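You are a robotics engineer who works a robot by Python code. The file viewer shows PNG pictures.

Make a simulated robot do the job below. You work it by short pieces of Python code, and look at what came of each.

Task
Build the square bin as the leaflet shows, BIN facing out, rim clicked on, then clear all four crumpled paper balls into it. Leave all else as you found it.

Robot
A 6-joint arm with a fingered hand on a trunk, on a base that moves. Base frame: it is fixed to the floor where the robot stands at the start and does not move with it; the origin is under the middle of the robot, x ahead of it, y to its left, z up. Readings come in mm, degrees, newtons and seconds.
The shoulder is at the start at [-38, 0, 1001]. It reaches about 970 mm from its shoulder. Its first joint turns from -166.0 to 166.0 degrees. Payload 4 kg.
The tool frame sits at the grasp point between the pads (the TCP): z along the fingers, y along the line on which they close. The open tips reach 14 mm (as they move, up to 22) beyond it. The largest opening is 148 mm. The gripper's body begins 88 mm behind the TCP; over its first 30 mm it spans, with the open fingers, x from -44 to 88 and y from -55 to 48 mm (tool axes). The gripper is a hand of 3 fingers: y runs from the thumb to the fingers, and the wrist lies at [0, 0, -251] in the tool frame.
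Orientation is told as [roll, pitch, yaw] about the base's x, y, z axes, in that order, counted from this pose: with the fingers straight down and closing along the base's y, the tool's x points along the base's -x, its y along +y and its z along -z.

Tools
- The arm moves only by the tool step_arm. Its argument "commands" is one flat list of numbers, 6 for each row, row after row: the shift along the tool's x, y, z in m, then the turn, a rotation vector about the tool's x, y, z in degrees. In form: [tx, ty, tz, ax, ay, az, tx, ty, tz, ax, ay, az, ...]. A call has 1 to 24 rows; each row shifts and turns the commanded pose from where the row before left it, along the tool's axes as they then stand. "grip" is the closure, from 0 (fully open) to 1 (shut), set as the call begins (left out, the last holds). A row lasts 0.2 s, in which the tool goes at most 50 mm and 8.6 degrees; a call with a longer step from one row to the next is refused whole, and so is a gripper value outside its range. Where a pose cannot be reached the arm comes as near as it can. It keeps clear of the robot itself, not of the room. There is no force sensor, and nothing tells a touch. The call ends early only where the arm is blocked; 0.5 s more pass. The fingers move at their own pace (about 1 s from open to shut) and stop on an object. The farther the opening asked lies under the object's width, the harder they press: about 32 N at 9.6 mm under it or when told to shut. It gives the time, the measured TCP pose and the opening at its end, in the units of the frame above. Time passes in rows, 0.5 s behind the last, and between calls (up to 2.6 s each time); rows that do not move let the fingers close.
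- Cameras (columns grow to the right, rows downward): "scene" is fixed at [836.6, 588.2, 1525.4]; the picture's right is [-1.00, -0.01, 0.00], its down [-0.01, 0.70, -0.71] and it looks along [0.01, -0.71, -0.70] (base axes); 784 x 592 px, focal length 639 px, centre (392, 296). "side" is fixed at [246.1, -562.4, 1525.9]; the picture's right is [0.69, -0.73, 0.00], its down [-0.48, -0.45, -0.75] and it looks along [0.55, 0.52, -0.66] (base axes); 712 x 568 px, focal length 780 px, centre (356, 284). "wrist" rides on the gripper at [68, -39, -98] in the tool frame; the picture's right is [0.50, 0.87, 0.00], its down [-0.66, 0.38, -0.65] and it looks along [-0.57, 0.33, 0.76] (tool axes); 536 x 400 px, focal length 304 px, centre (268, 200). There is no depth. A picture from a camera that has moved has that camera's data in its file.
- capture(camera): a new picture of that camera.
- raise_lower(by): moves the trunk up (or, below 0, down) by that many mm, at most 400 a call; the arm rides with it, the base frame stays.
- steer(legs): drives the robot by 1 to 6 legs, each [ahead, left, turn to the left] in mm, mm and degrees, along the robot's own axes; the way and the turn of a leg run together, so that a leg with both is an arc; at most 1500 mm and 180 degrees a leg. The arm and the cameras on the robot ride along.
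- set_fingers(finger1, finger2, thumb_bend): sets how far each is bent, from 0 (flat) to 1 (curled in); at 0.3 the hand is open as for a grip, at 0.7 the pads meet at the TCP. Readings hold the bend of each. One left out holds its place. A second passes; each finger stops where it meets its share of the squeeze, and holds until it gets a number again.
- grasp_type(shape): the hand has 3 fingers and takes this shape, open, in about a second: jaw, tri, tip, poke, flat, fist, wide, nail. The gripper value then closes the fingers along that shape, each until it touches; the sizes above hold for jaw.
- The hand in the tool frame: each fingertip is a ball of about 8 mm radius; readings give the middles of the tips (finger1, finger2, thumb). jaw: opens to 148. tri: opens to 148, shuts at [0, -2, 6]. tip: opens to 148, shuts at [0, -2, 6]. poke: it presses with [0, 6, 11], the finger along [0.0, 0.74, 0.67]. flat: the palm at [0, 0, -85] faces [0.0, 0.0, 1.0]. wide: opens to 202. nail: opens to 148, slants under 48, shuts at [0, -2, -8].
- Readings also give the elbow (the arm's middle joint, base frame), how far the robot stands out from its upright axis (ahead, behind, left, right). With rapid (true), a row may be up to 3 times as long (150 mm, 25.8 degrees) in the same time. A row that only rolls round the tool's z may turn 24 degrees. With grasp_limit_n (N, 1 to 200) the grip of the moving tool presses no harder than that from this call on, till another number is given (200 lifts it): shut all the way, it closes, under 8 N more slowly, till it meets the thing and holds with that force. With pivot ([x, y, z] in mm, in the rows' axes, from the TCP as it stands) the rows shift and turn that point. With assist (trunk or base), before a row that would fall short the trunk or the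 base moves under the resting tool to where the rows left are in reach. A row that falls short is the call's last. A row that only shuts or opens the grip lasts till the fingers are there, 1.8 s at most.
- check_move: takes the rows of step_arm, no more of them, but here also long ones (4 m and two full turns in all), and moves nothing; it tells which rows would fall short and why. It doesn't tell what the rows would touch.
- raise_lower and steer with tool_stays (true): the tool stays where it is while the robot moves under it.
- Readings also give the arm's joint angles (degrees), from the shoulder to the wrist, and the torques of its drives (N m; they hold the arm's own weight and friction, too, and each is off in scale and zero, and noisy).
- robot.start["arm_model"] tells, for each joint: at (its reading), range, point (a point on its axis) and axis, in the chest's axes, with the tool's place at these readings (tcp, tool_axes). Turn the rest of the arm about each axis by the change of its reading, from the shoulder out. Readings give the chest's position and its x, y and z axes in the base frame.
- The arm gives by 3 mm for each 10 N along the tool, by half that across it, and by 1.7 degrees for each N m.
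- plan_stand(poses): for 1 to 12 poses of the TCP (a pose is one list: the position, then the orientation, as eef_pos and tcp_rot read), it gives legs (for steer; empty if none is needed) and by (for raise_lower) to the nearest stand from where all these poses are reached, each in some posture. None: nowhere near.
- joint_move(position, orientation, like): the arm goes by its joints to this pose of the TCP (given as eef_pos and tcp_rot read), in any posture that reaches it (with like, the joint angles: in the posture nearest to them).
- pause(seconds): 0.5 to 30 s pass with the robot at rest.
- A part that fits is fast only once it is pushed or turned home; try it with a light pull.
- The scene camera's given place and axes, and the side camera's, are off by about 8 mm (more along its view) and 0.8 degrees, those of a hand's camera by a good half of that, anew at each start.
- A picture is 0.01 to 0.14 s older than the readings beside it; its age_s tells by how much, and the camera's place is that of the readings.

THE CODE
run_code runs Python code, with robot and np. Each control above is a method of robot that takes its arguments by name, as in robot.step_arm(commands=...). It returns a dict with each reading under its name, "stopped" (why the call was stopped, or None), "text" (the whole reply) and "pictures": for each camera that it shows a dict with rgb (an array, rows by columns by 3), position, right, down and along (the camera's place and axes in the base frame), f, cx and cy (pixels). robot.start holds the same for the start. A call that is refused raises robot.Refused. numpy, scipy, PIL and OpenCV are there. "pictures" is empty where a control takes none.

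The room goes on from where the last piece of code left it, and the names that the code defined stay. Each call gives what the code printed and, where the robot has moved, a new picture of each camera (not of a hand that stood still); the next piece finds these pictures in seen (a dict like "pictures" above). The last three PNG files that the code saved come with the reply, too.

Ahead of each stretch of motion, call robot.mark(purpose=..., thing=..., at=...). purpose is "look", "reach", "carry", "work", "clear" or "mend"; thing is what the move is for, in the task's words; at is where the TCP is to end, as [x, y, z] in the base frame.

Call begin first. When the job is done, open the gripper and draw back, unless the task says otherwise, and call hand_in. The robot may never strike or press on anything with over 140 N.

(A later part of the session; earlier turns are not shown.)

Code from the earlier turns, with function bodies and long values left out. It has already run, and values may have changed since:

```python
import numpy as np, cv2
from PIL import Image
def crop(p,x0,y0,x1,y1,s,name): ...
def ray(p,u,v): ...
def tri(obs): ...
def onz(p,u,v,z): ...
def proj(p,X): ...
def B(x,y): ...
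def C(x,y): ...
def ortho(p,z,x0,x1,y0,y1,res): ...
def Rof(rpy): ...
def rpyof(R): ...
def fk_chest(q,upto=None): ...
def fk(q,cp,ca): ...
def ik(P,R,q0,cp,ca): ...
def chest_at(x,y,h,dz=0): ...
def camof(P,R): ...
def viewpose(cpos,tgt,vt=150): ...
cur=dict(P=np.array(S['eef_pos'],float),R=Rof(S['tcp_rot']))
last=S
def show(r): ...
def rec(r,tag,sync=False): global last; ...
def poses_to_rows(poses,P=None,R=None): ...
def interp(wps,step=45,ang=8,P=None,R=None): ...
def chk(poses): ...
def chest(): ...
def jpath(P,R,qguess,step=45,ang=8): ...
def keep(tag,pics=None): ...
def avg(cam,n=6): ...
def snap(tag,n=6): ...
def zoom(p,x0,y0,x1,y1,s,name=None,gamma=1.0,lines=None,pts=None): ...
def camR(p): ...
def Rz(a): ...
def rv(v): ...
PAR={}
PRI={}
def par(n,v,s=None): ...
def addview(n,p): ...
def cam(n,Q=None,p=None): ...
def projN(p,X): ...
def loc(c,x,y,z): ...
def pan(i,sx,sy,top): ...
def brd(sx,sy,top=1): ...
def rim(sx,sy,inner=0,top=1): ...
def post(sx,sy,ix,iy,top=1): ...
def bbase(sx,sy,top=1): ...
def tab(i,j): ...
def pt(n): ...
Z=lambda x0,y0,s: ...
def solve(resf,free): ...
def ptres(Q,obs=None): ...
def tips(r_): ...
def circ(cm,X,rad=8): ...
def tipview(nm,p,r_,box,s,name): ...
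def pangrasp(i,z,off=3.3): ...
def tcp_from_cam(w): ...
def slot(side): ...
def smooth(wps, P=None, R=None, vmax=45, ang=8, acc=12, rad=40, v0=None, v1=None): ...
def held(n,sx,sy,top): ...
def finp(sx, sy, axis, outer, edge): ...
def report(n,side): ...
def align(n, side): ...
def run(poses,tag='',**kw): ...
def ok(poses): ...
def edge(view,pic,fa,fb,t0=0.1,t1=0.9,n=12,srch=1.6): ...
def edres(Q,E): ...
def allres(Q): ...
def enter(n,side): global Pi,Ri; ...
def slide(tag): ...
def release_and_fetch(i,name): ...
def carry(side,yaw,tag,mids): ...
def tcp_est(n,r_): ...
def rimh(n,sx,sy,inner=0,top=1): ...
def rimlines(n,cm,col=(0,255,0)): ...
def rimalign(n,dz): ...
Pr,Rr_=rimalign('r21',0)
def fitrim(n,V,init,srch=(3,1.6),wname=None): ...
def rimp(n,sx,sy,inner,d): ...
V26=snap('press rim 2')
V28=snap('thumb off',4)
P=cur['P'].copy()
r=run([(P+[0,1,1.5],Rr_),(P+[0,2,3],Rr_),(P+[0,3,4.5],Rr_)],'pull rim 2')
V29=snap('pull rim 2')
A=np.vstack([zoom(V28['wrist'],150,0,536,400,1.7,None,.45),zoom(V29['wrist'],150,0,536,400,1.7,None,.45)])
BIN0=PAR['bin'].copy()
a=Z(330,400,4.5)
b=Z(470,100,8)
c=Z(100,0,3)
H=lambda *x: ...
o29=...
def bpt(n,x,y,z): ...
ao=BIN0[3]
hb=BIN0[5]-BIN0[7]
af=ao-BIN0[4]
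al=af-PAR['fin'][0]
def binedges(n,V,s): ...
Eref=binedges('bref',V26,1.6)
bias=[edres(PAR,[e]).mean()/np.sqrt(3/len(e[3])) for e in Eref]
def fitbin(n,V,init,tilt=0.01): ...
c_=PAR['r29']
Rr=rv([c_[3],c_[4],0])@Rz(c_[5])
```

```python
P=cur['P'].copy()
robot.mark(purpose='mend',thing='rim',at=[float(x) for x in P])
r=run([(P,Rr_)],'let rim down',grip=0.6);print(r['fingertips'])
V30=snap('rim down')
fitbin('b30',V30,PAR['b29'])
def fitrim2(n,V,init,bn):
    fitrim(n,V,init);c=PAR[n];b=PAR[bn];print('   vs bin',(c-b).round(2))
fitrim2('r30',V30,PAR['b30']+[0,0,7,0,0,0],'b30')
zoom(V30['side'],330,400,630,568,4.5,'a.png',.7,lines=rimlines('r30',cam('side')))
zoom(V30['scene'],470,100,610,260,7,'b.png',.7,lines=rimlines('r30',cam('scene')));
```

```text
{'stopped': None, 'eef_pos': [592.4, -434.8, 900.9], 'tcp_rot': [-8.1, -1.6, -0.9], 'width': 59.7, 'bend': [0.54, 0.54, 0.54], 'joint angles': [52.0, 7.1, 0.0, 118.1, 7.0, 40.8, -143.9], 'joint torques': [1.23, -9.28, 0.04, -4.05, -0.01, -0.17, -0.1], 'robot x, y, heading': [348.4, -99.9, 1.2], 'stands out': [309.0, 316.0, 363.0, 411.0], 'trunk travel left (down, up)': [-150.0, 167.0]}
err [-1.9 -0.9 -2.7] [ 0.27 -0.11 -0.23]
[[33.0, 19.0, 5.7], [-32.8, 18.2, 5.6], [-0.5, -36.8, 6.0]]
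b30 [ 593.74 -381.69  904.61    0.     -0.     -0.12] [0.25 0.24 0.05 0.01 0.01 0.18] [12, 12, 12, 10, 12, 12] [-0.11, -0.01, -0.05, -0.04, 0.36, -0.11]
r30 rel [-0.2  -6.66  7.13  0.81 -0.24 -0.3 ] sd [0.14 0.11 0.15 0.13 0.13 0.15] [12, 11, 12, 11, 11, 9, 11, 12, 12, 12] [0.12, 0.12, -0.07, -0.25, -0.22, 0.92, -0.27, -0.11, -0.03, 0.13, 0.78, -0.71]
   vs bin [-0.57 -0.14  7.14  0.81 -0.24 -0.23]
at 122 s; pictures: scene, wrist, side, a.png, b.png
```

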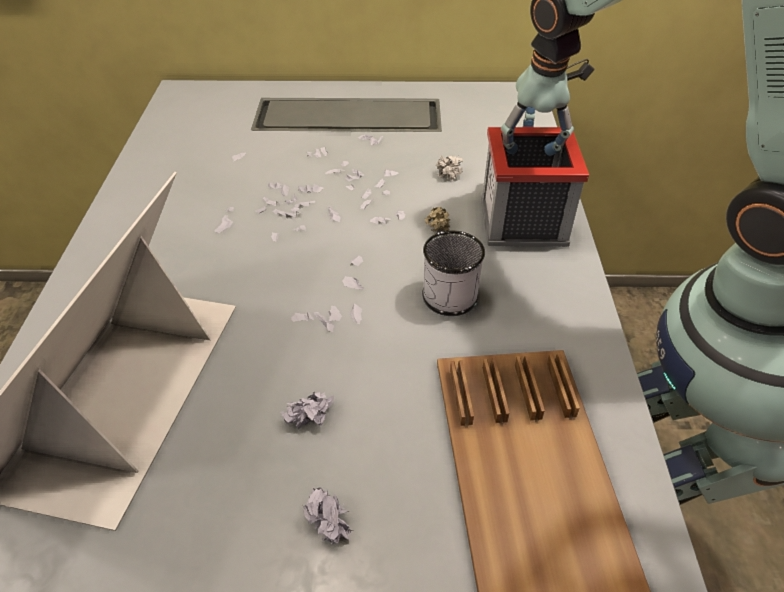

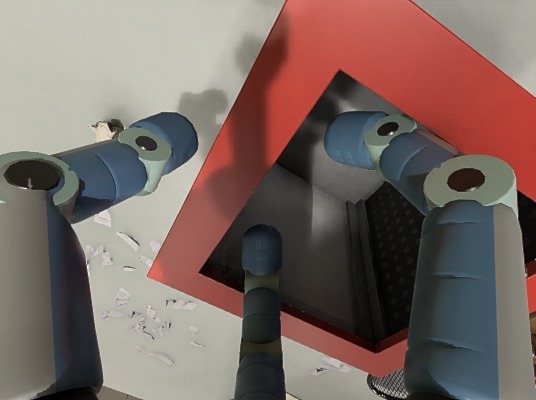

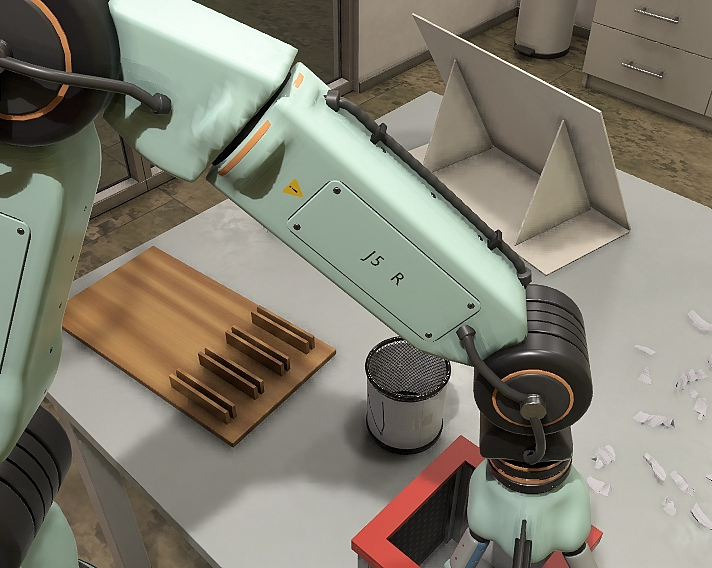

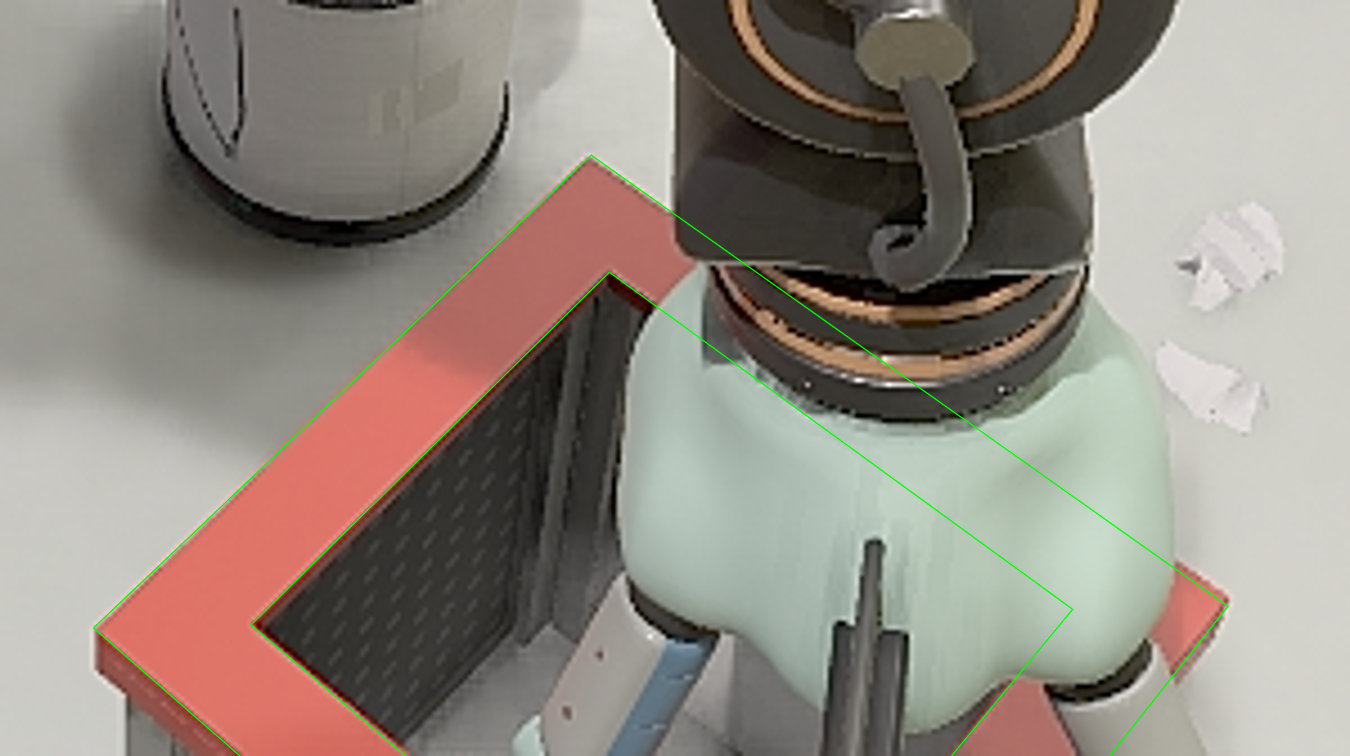

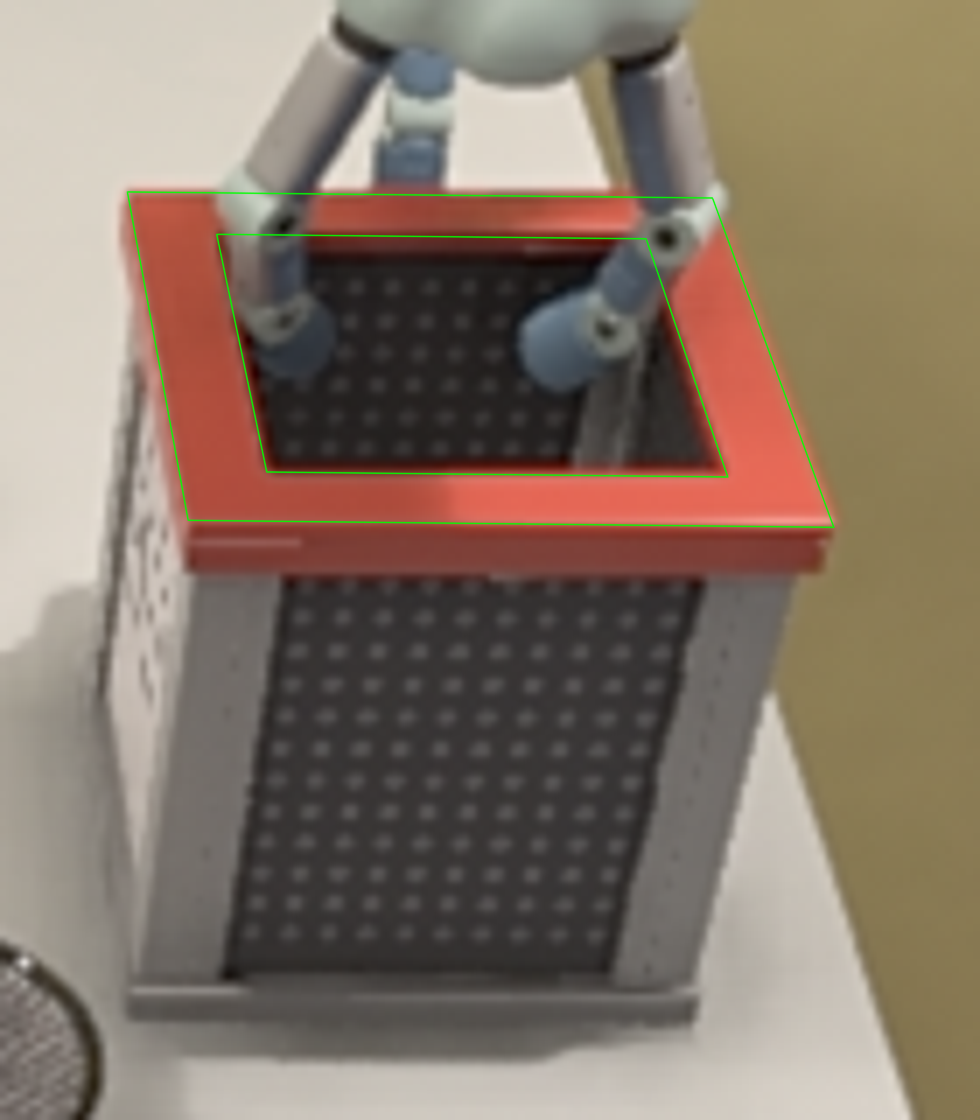

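```python
P=cur['P'].copy();bb=PAR['b30'];Rc_=Rof([0,0,bb[5]])
C0=np.array([bb[0]+0.8,bb[1]+10.3,bb[2]+7.2+14])
robot.mark(purpose='reach',thing='rim',at=[float(x) for x in C0])
r=run([(P+[0,0,10],Rr_),(P+[0,0,27],Rr_),(P+[0,3,40],Rr_)],'rise')
r=run(smooth([(C0+[0,0,16],Rc_),(C0+[0,0,7],Rc_)],vmax=14,acc=5,rad=8,ang=3),'centre',grip=0.07);print(r['fingertips'])
V31=snap('pre press')
print(robot.check_move(commands=[0]*6)['text'],bb)
zoom(V31['scene'],470,70,610,210,8,'b.png',.7)
zoom(V31['wrist'],0,0,536,400,2.4,'c.png',.6);
```

```text
{'stopped': None, 'eef_pos': [593.3, -431.3, 941.0], 'tcp_rot': [-8.3, -1.4, -0.8], 'width': 59.7, 'bend': [0.54, 0.54, 0.54], 'joint angles': [52.5, 3.4, 0.0, 115.4, 6.4, 47.2, -143.4], 'joint torques': [0.78, -9.21, -0.4, -4.57, -0.04, -0.08, -0.17], 'robot x, y, heading': [348.4, -99.9, 1.2], 'stands out': [310.0, 316.0, 363.0, 408.0], 'trunk travel left (down, up)': [-150.0, 167.0]}
err [-1.  -0.4 -2.6] [ 0.08  0.09 -0.13]
{'stopped': None, 'eef_pos': [595.0, -372.4, 930.9], 'tcp_rot': [-0.1, -0.1, -0.4], 'width': 137.6, 'bend': [0.33, 0.33, 0.33], 'joint angles': [49.4, 1.7, 0.0, 118.6, 10.8, 52.6, -143.8], 'joint torques': [0.75, -8.21, -0.31, -4.6, 0.03, -0.09, -0.17], 'robot x, y, heading': [348.4, -99.9, 1.2], 'stands out': [324.0, 316.0, 363.0, 367.0], 'trunk travel left (down, up)': [-150.0, 167.0]}
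err [ 0.5 -1.  -1.9] [-0.1  -0.1  -0.28]
[[66.3, 37.5, 6.0], [-65.4, 38.2, 5.8], [0.5, -76.6, 5.8]]
every row is in reach
fingertips at the last pose, as now bent (base frame): [[527.0, -334.0, 924.0], [660.0, -335.0, 924.0], [593.0, -449.0, 924.0]] [ 593.74245738 -381.69463064  904.61382295    0.0004731    -0.00013872   -0.11671931]
at 125 s; pictures: scene, wrist, side, b.png, c.png
```

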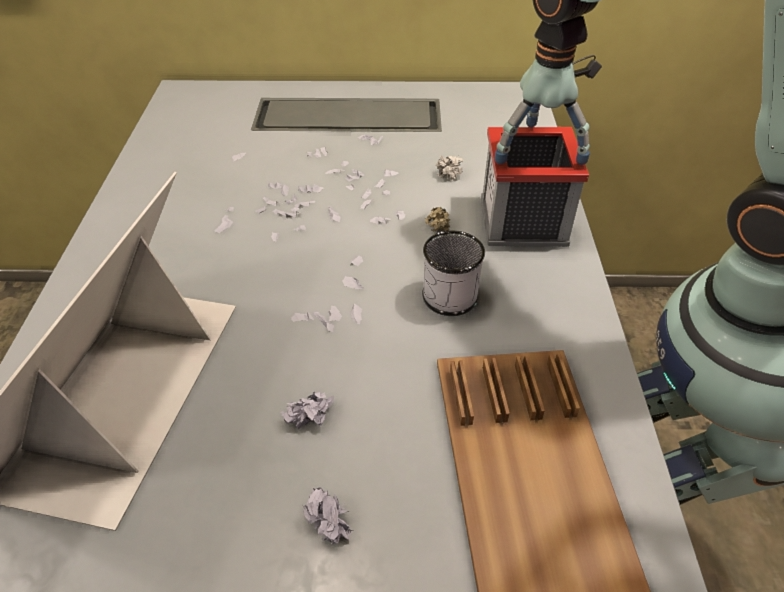

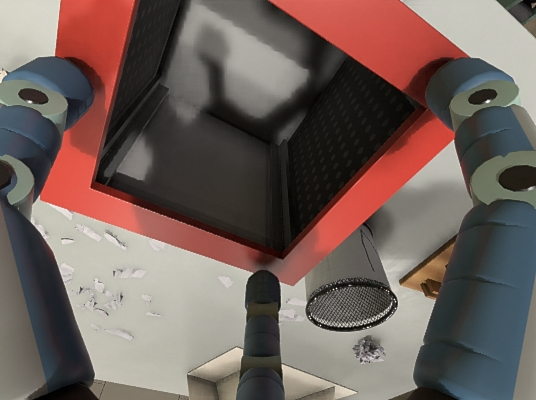

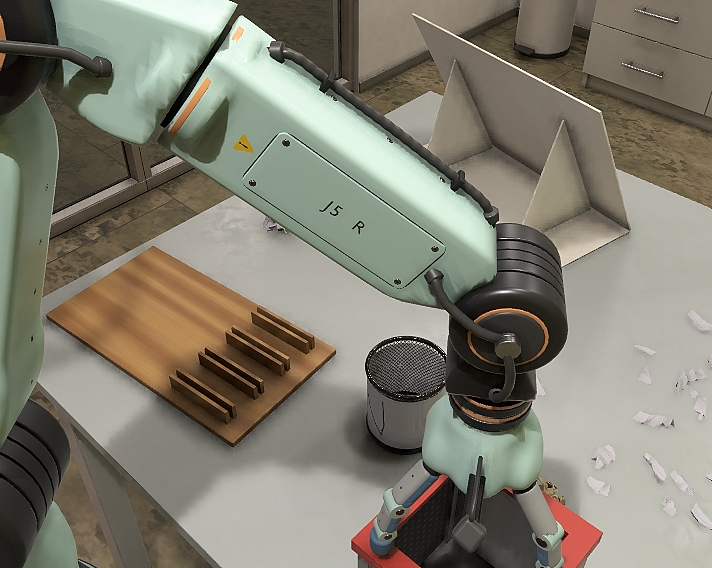

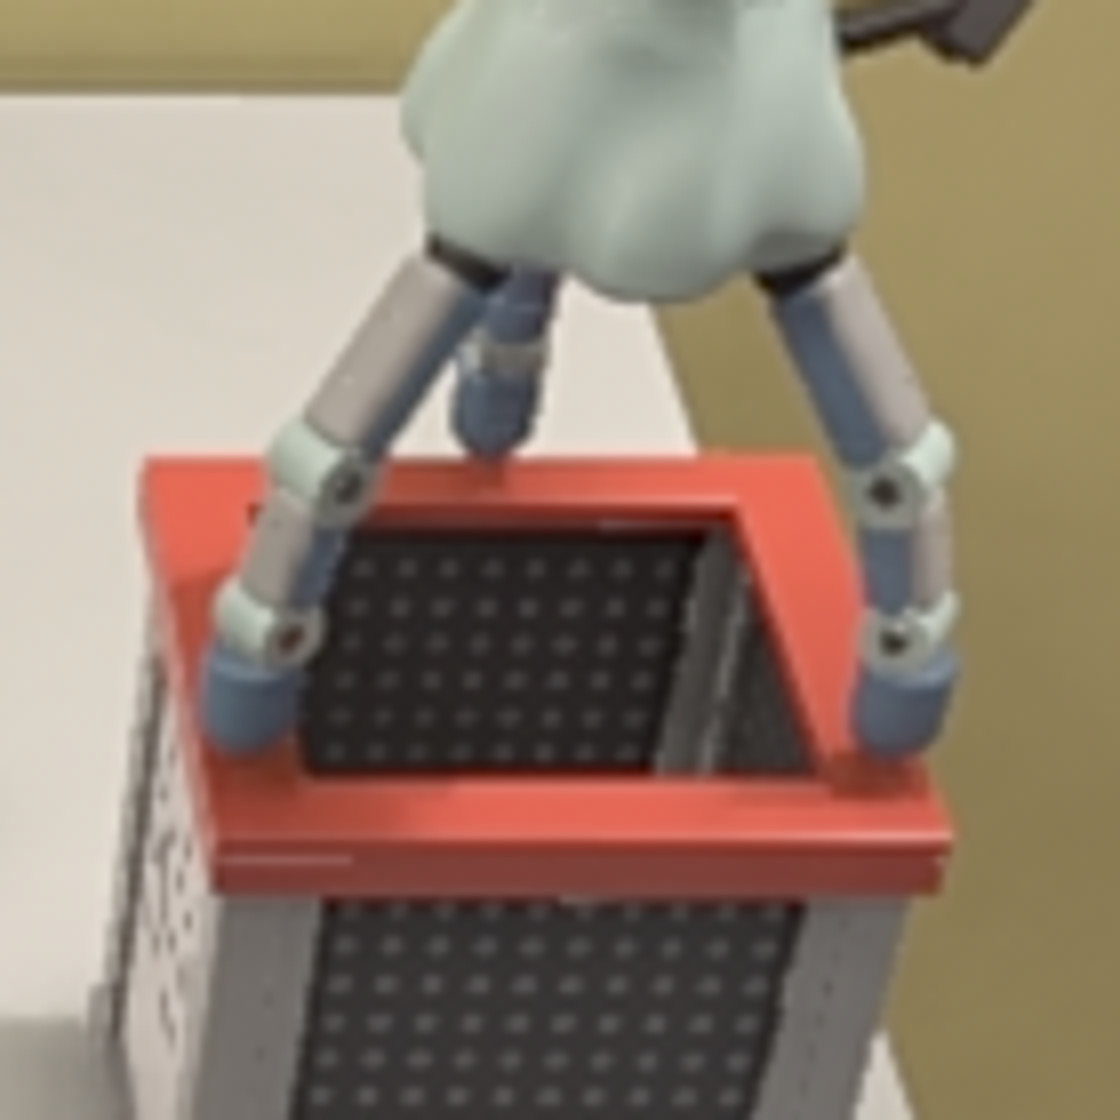

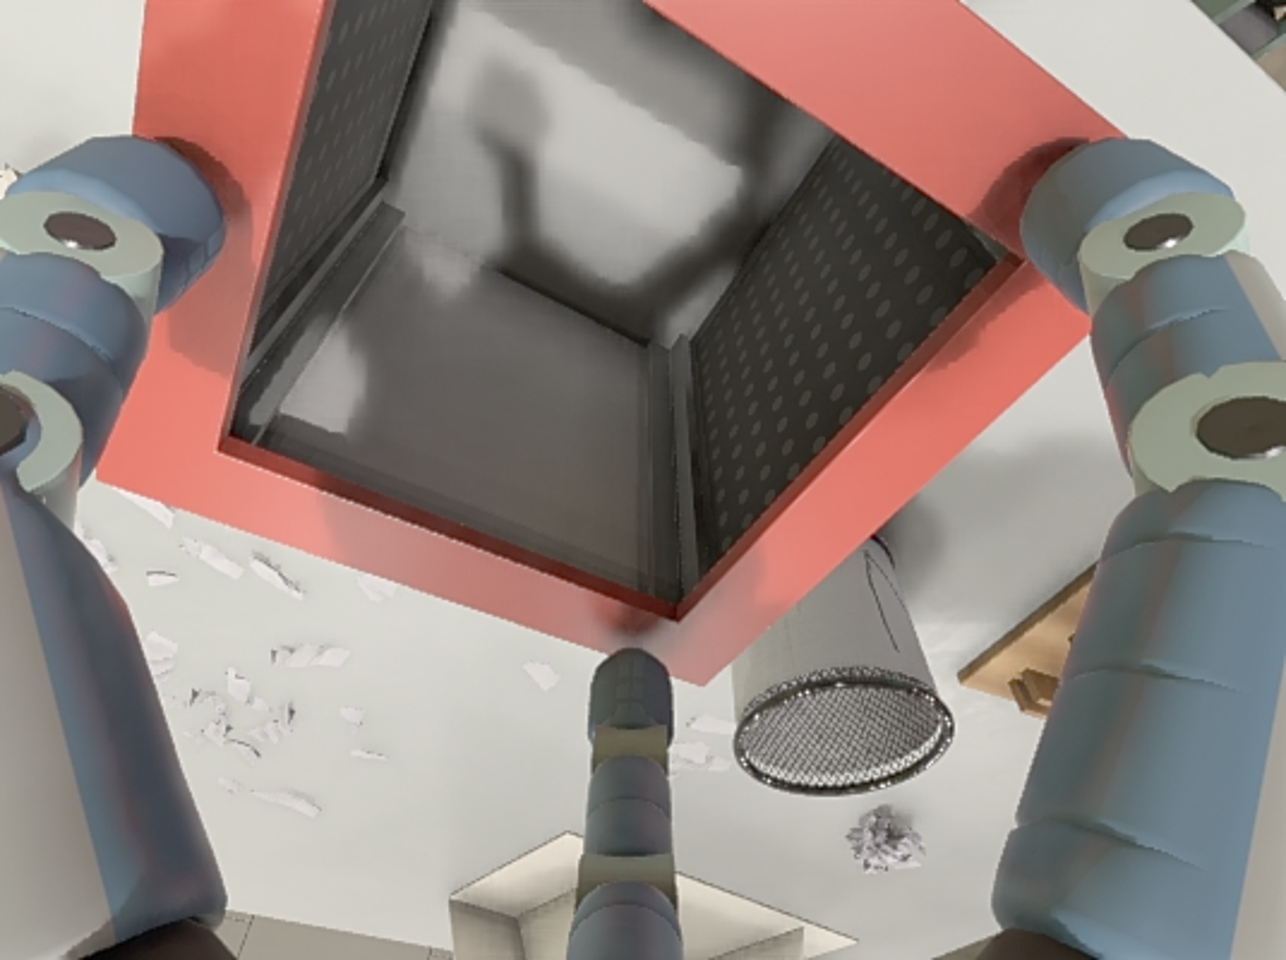

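```python
def fitrim3(n,V,init):
    par(n,init,50);H=lambda *x:rimh(n,*x);sd_,sc_=V['side'],V['scene']
    for s in (2.2,1.6):
        ne=[edge('side',sd_,H(-1,1),H(1,1),.03,.14,srch=s),edge('side',sd_,H(1,-1),H(1,1),.03,.2,srch=s),edge('side',sd_,H(-1,1),H(1,1),.6,.8,srch=s),edge('side',sd_,H(1,-1,1),H(-1,-1,1),.0,.02,n=2),
        edge('scene',sc_,H(1,-1),H(-1,-1),.03,.25,srch=s),edge('scene',sc_,H(1,-1),H(-1,-1),.65,.8,srch=s),edge('scene',sc_,H(-1,-1),H(-1,1),.03,.2,srch=s),edge('scene',sc_,H(1,1,1),H(-1,1,1),srch=s),edge('scene',sc_,H(1,1),H(-1,1),srch=1.6),edge('scene',sc_,H(-1,-1,1),H(-1,1,1),.1,.7,srch=s)]
        sv=solve(lambda Q:edres(Q,ne)/0.25,[n])
    print(n,'vs bin',(PAR[n]-PAR['b30']).round(2),'sd',sv[n].round(2),[len(e[3]) for e in ne],[round(float(edres(PAR,[e]).mean()),2) for e in ne if len(e[3])>2])
fitrim3('r31',V31,PAR['b30']+[0,0,7,0,0,0])
robot.mark(purpose='work',thing='rim',at=[float(x) for x in C0])
C0=C0+[-0.5,0,0]
r=run([(C0+[0,0,d],Rc_) for d in (3,0,-3,-6,-9,-12,-14)],'press centre');print(r['fingertips'])
V32=snap('press centre');fitrim3('r32',V32,PAR['r31'])
A=np.hstack([zoom(V31['scene'],475,90,605,210,6,None,.7),zoom(V32['scene'],475,90,605,210,6,None,.7)]);Image.fromarray(A).save('a.png')
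```

```text
r31 vs bin [-0.13 -0.11  8.   -0.02  0.16  0.13] sd [0.3  0.22 0.13 0.11 0.21 0.19] [12, 12, 1, 2, 11, 12, 12, 12, 12, 12] [0.03, 0.05, 0.07, 0.07, -0.21, -0.09, 0.06, 0.09]
{'stopped': None, 'eef_pos': [593.6, -373.7, 922.8], 'tcp_rot': [-0.4, 0.1, -0.5], 'width': 136.0, 'bend': [0.32, 0.32, 0.33], 'joint angles': [49.1, 2.7, 0.0, 118.9, 10.6, 51.3, -143.5], 'joint torques': [-0.8, 2.31, -0.07, 2.07, 0.07, -0.5, -0.12], 'robot x, y, heading': [348.4, -99.9, 1.2], 'stands out': [325.0, 316.0, 364.0, 368.0], 'trunk travel left (down, up)': [-150.0, 167.0]}
err [-0.4 -2.3 11. ] [-0.4   0.1  -0.38]
[[67.0, 39.6, 5.2], [-66.8, 38.8, 5.6], [0.5, -76.6, 5.8]]
r32 vs bin [-0.44 -0.06  6.82 -0.12 -0.11 -0.06] sd [0.3  0.23 0.14 0.12 0.22 0.19] [12, 12, 2, 2, 10, 12, 12, 12, 12, 12] [0.03, 0.06, 0.09, 0.11, -0.27, -0.27, 0.19, 0.1]
at 127 s; pictures: scene, wrist, side, a.png
```

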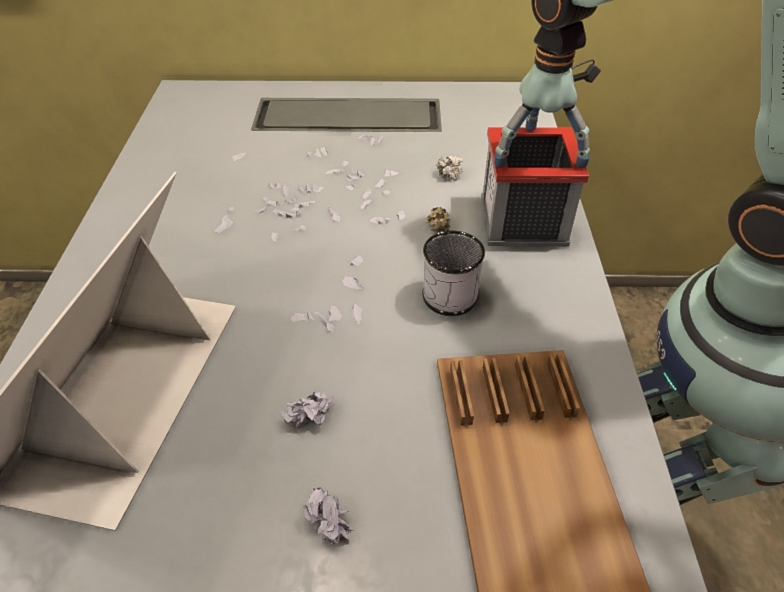

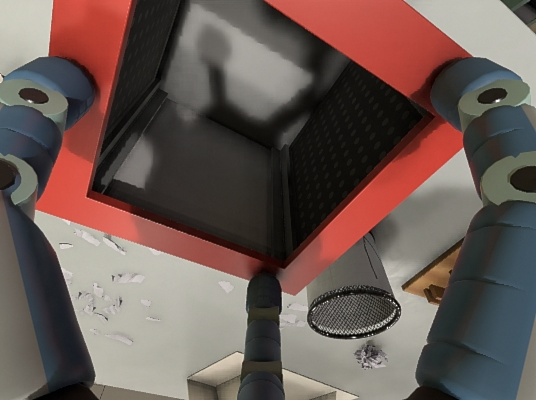

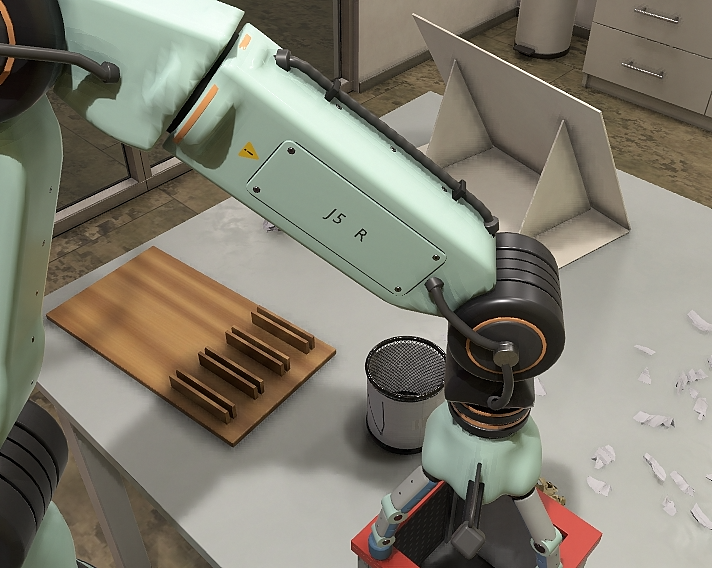

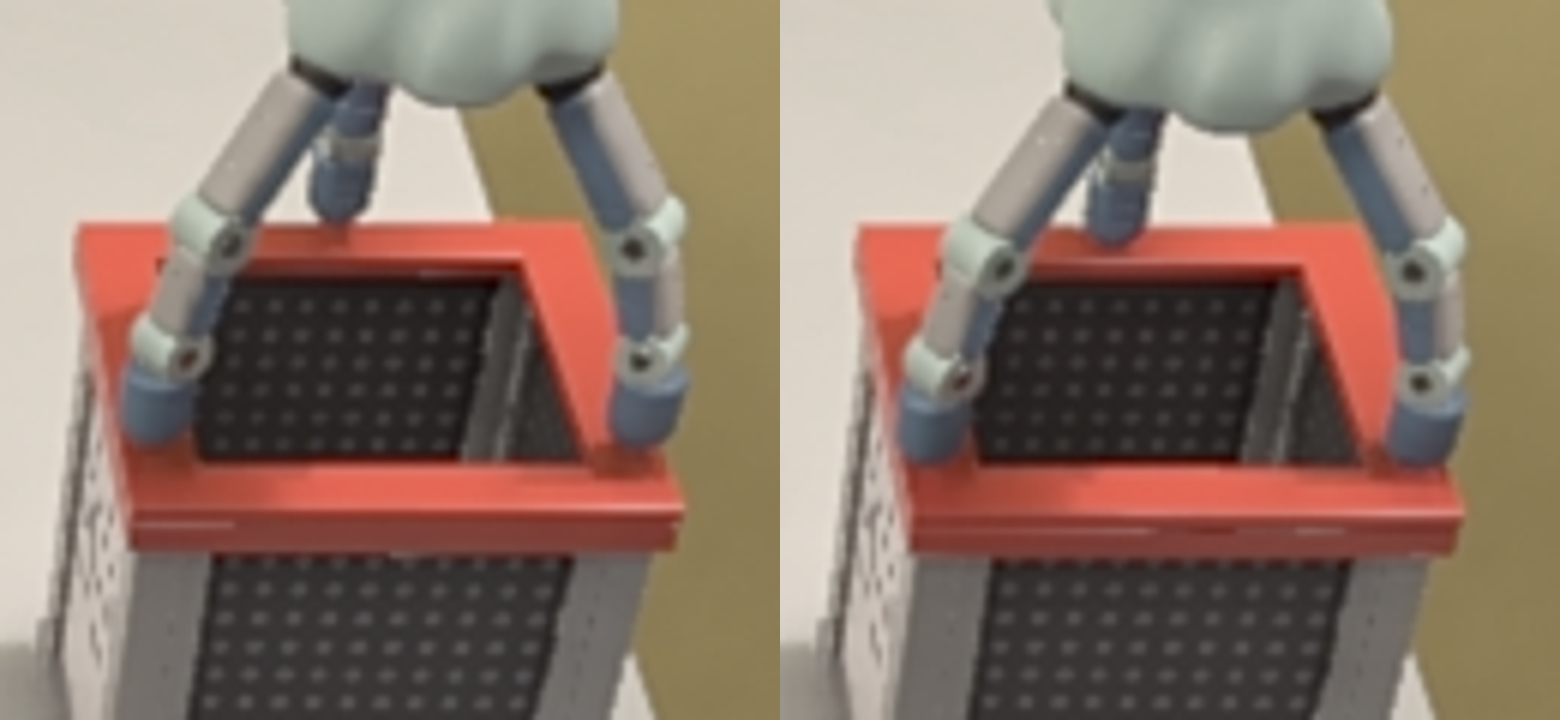

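```python
r=run([(C0+[0,0,d],Rc_) for d in (-16.5,-19,-21.5,-23)],'press centre 2');print(r['fingertips'])
V33=snap('press centre 2');fitrim3('r33',V33,PAR['r32'])
A=np.hstack([zoom(V32['scene'],475,90,605,255,6,None,.7),zoom(V33['scene'],475,90,605,255,6,None,.7)]);Image.fromarray(A).save('a.png')
```

```text
{'stopped': None, 'eef_pos': [593.5, -373.9, 923.1], 'tcp_rot': [-0.2, -0.1, -0.6], 'width': 138.1, 'bend': [0.32, 0.32, 0.33], 'joint angles': [49.3, 3.0, 0.0, 118.6, 11.0, 51.6, -144.0], 'joint torques': [-1.87, 7.84, -0.2, 7.52, 0.27, -1.62, -0.13], 'robot x, y, heading': [348.4, -99.9, 1.2], 'stands out': [324.0, 317.0, 365.0, 368.0], 'trunk travel left (down, up)': [-150.0, 167.0]}
err [-0.5 -2.5 20.3] [-0.2  -0.1  -0.48]
[[67.0, 39.6, 5.2], [-66.5, 39.6, 5.5], [0.5, -76.6, 5.8]]
r33 vs bin [-0.5   0.01  6.83 -0.13 -0.14 -0.01] sd [0.3  0.23 0.14 0.12 0.22 0.19] [12, 12, 2, 2, 10, 12, 12, 12, 12, 12] [0.03, 0.05, 0.08, 0.11, -0.25, -0.28, 0.2, 0.1]
at 128 s; pictures: scene, wrist, side, a.png
```

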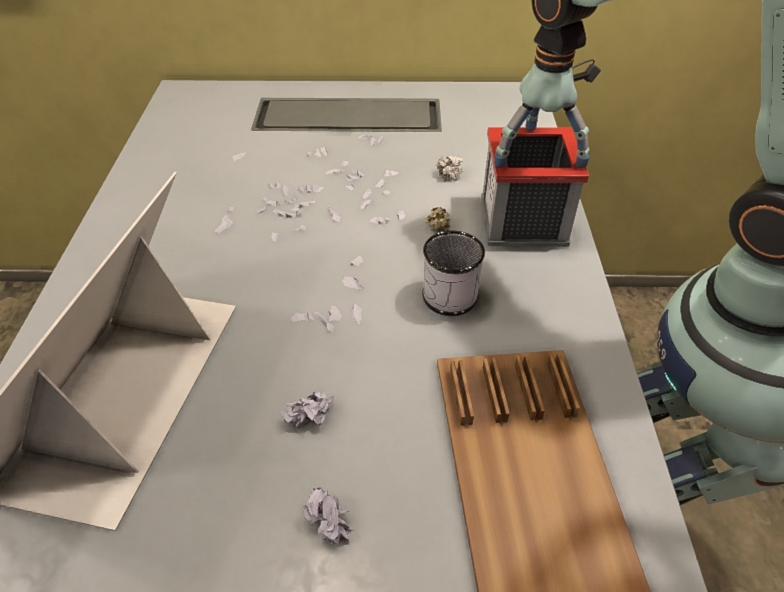

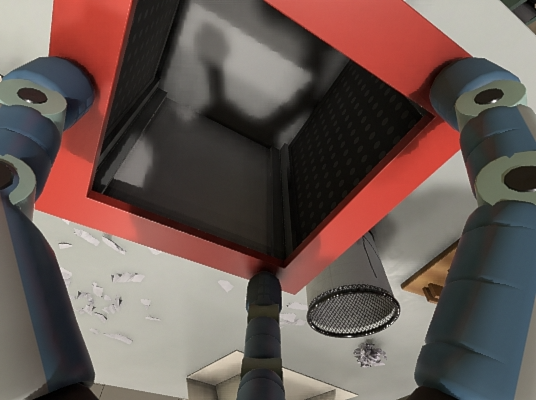

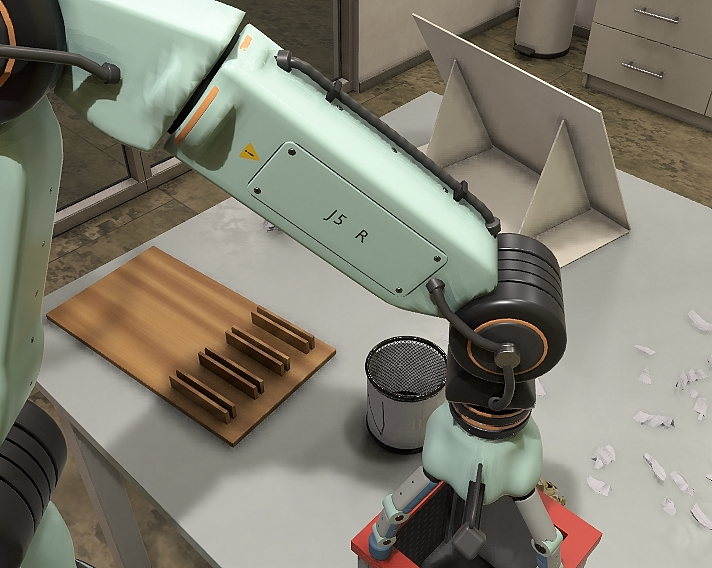

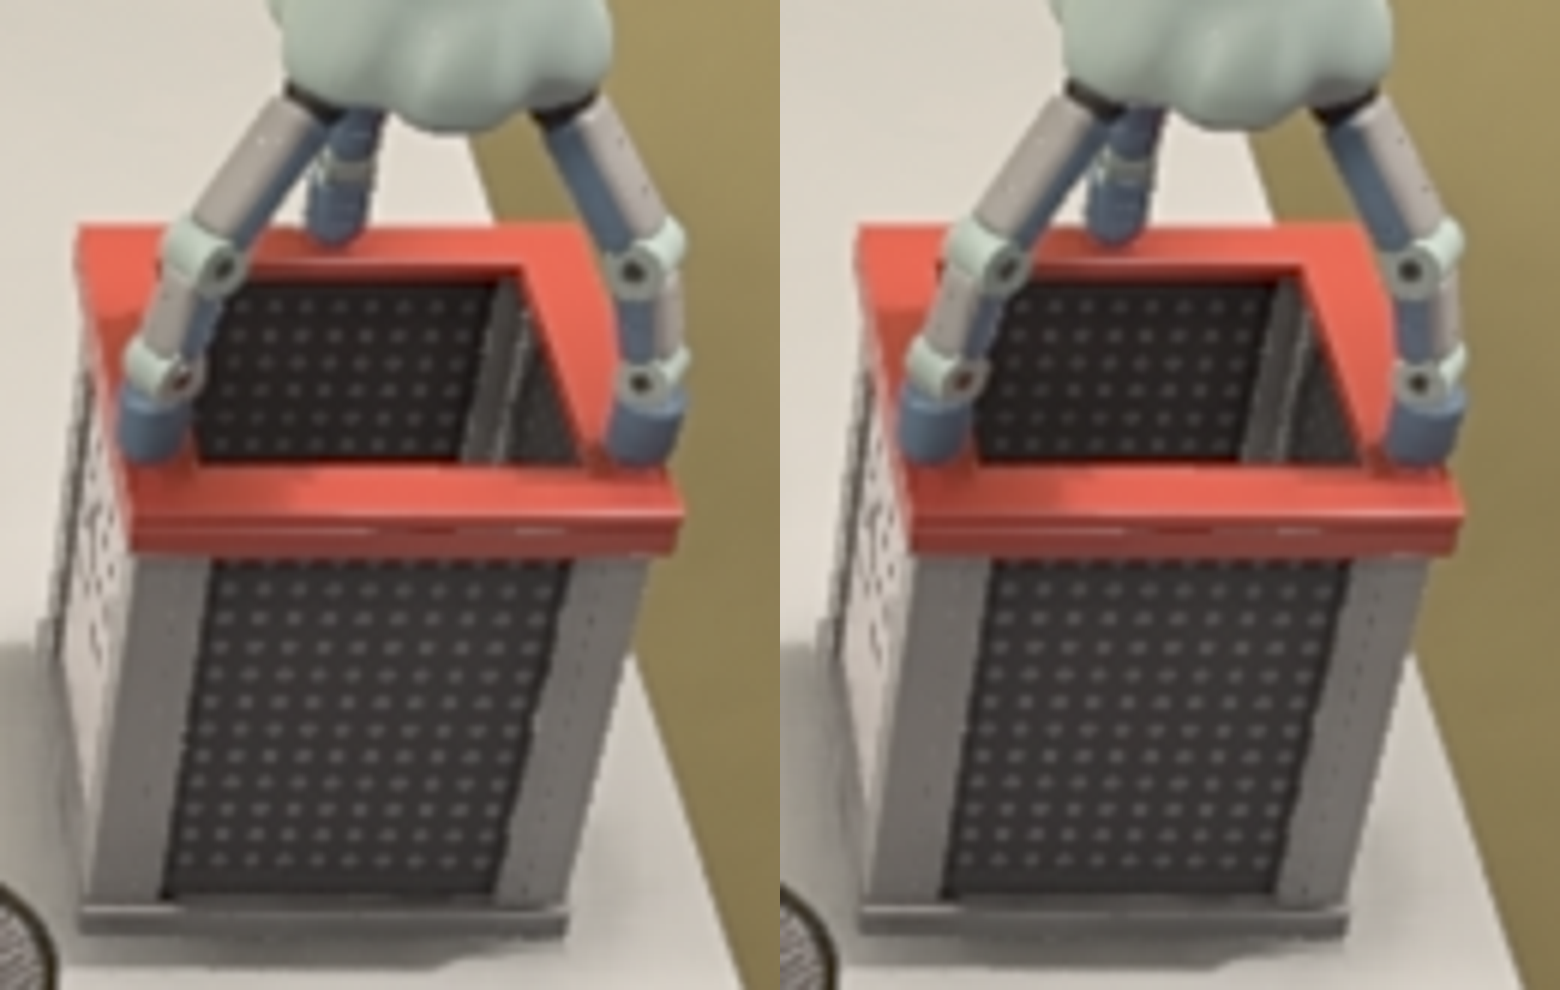

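```python
robot.mark(purpose='clear',thing='rim',at=[float(C0[0]),float(C0[1]),float(C0[2]+12)])
r=run([(C0+[0,0,d],Rc_) for d in (-16,-7,2,9,12)],'off press');print(r['fingertips'])
V34=snap('off press');fitrim3('r34',V34,PAR['r32']);fitbin('b34',V34,PAR['b30'])
A=np.hstack([zoom(V31['scene'],475,90,605,210,6,None,.7),zoom(V34['scene'],475,90,605,210,6,None,.7)]);Image.fromarray(A).save('a.png')
```

```text
{'stopped': None, 'eef_pos': [593.7, -371.4, 933.5], 'tcp_rot': [0.1, 0.1, -0.4], 'width': 134.3, 'bend': [0.33, 0.33, 0.34], 'joint angles': [49.5, 1.5, 0.0, 118.0, 10.6, 53.7, -143.7], 'joint torques': [0.74, -8.79, -0.33, -4.39, 0.13, -0.08, -0.17], 'robot x, y, heading': [348.4, -99.9, 1.2], 'stands out': [324.0, 316.0, 363.0, 365.0], 'trunk travel left (down, up)': [-150.0, 167.0]}
err [-0.3 -0.  -4.3] [ 0.1   0.1  -0.28]
[[65.5, 38.2, 5.5], [-65.7, 38.7, 6.1], [0.5, -76.6, 5.8]]
r34 vs bin [-0.4  -0.09  6.83 -0.1  -0.2  -0.11] sd [0.2  0.13 0.12 0.11 0.19 0.12] [12, 12, 6, 2, 12, 12, 12, 12, 12, 12] [0.01, 0.03, 0.23, -0.02, 0.1, -0.13, -0.26, 0.19, 0.07]
b34 [ 593.88 -381.57  904.61    0.     -0.     -0.04] [0.26 0.25 0.05 0.01 0.01 0.19] [12, 12, 12, 10, 12, 11] [-0.1, -0.01, -0.05, -0.04, 0.36, -0.05]
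at 130 s; pictures: scene, wrist, side, a.png
```

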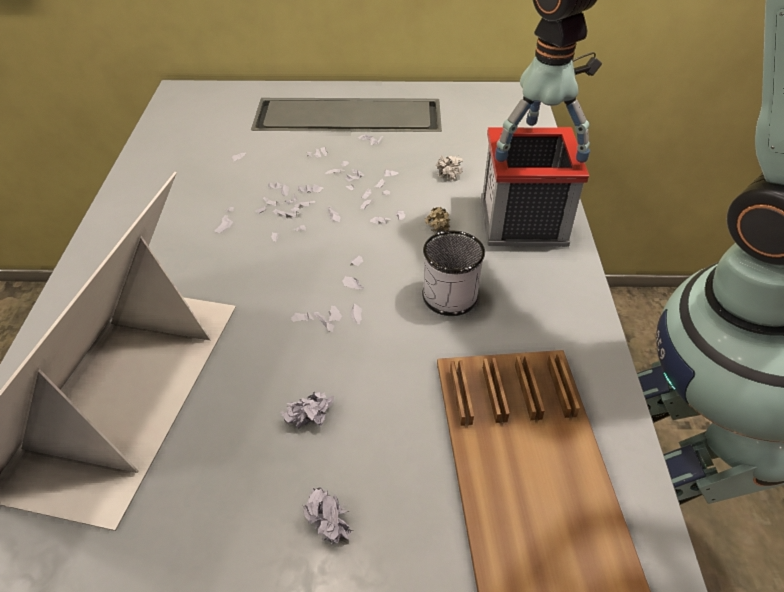

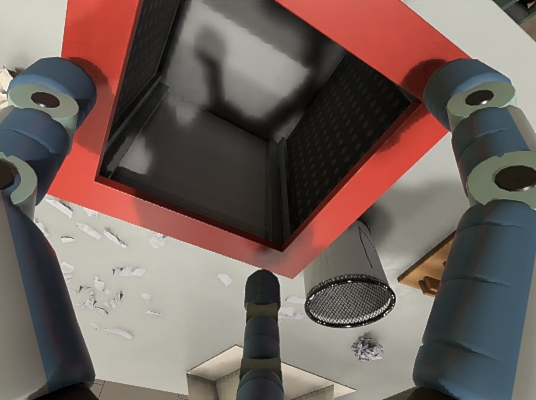

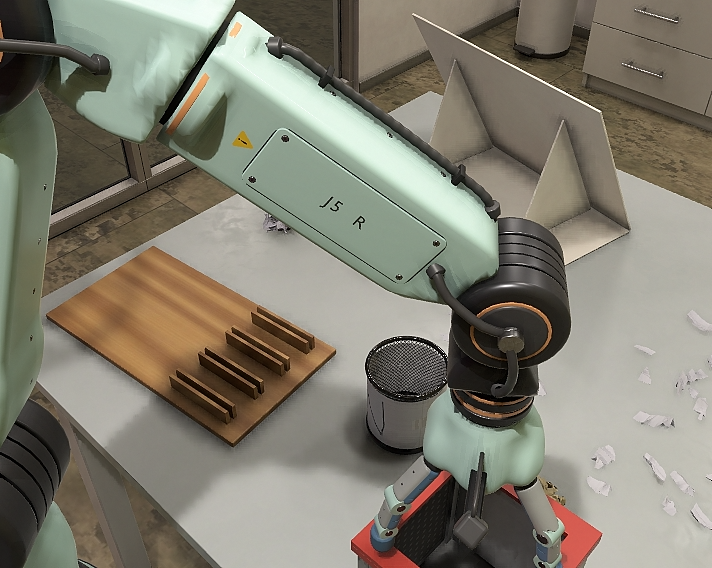

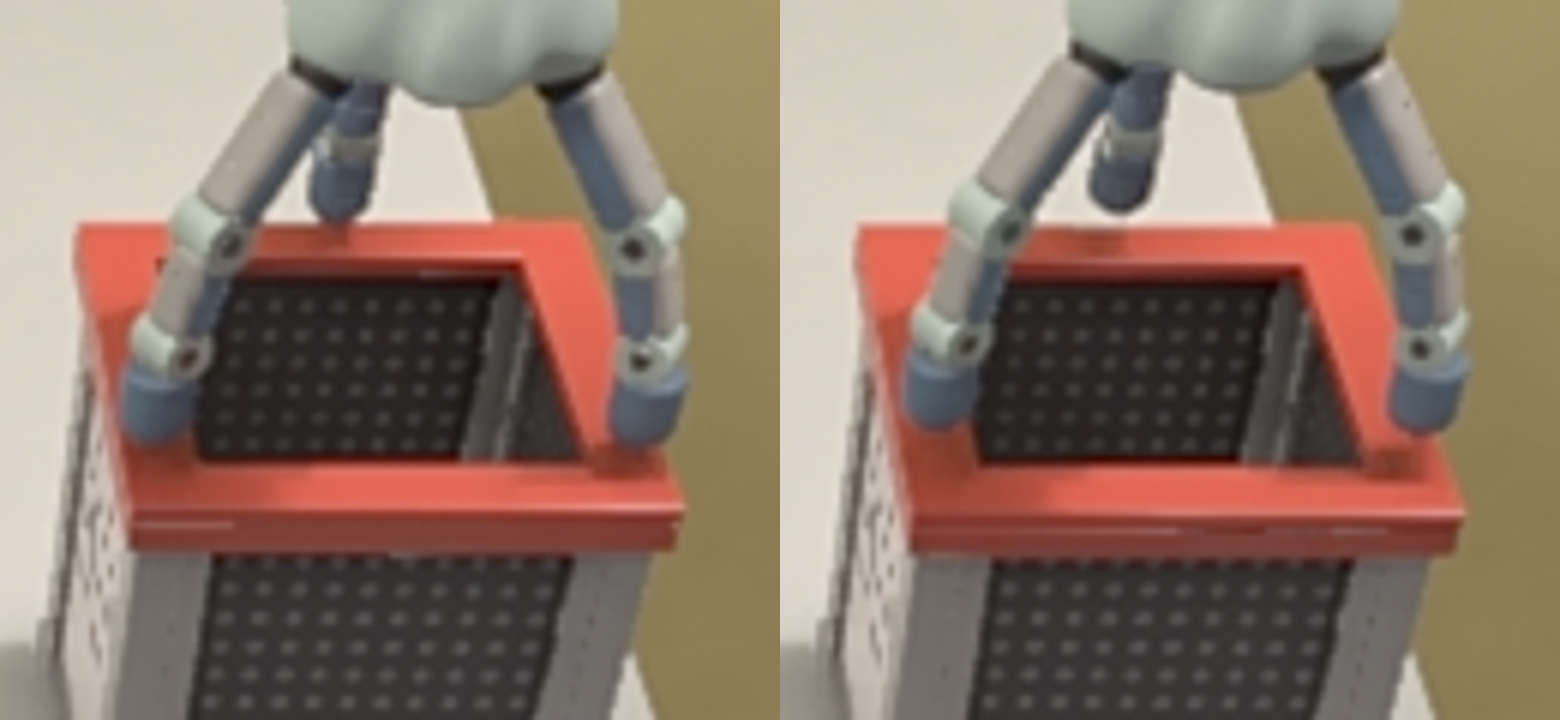

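```python
bb=PAR['b34'];G=np.array([bb[0],bb[1]+66.7+6.25,914.5])
robot.mark(purpose='reach',thing='rim',at=[float(x) for x in G])
r=run(smooth([(G+[0,0,24],Rc_),(G+[0,0,21],Rc_)],vmax=11,acc=5,rad=4,ang=3),'to bar',grip=0.6);print(r['fingertips'])
assert r['width']<68
r=run([(G+[0,0,d],Rc_) for d in (14,6,1.5,0)],'down bar');print(r['fingertips'])
robot.mark(purpose='work',thing='rim',at=[float(G[0]),float(G[1]),float(G[2]+6)])
r=run([(G,Rc_)],'light pinch',grip=1.0,grasp_limit_n=10);print(r['fingertips'])
V35=snap('light pinch',4)
zoom(V35['scene'],475,115,605,255,6,'a.png',.7)
zoom(V35['wrist'],0,0,536,400,2,'c.png',.6);
```

```text
{'stopped': None, 'eef_pos': [593.5, -310.8, 933.2], 'tcp_rot': [0.1, 0.1, -0.4], 'width': 57.6, 'bend': [0.55, 0.55, 0.54], 'joint angles': [42.3, -4.8, 0.0, 125.1, 9.7, 51.8, -136.2], 'joint torques': [0.63, -6.49, -0.21, -4.48, 0.08, 0.07, -0.17], 'robot x, y, heading': [348.4, -99.9, 1.2], 'stands out': [311.0, 316.0, 363.0, 293.0], 'trunk travel left (down, up)': [-150.0, 167.0]}
err [-0.4 -2.2 -2.3] [ 0.1   0.1  -0.28]
[[31.2, 17.7, 6.0], [-31.3, 17.8, 5.9], [0.8, -38.6, 5.2]]
{'stopped': None, 'eef_pos': [593.8, -310.0, 911.8], 'tcp_rot': [0.1, 0.1, -0.4], 'width': 59.9, 'bend': [0.54, 0.54, 0.54], 'joint angles': [41.7, -2.8, 0.0, 126.9, 10.1, 48.0, -136.4], 'joint torques': [-0.17, -7.55, 0.02, -4.27, -0.09, 0.09, -0.03], 'robot x, y, heading': [348.4, -99.9, 1.2], 'stands out': [312.0, 316.0, 363.0, 292.0], 'trunk travel left (down, up)': [-150.0, 167.0]}
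err [-0.1 -1.4 -2.7] [ 0.1   0.1  -0.28]
[[32.8, 18.5, 5.8], [-31.9, 19.5, 6.7], [0.8, -38.6, 5.2]]
{'stopped': None, 'eef_pos': [594.1, -309.6, 911.9], 'tcp_rot': [0.1, 0.1, -0.4], 'width': 31.7, 'bend': [0.62, 0.63, 0.6], 'joint angles': [41.6, -2.8, 0.0, 126.9, 10.1, 48.0, -136.4], 'joint torques': [0.72, -6.86, -0.56, -4.34, -0.26, -0.09, -0.16], 'robot x, y, heading': [348.4, -99.9, 1.2], 'stands out': [303.0, 316.0, 363.0, 284.0], 'trunk travel left (down, up)': [-150.0, 167.0]}
err [ 0.2 -1.  -2.6] [ 0.1   0.1  -0.28]
[[19.9, 11.7, 6.4], [-18.1, 11.1, 7.0], [-0.2, -24.4, 5.7]]
at 135 s; pictures: scene, wrist, side, a.png, c.png
```

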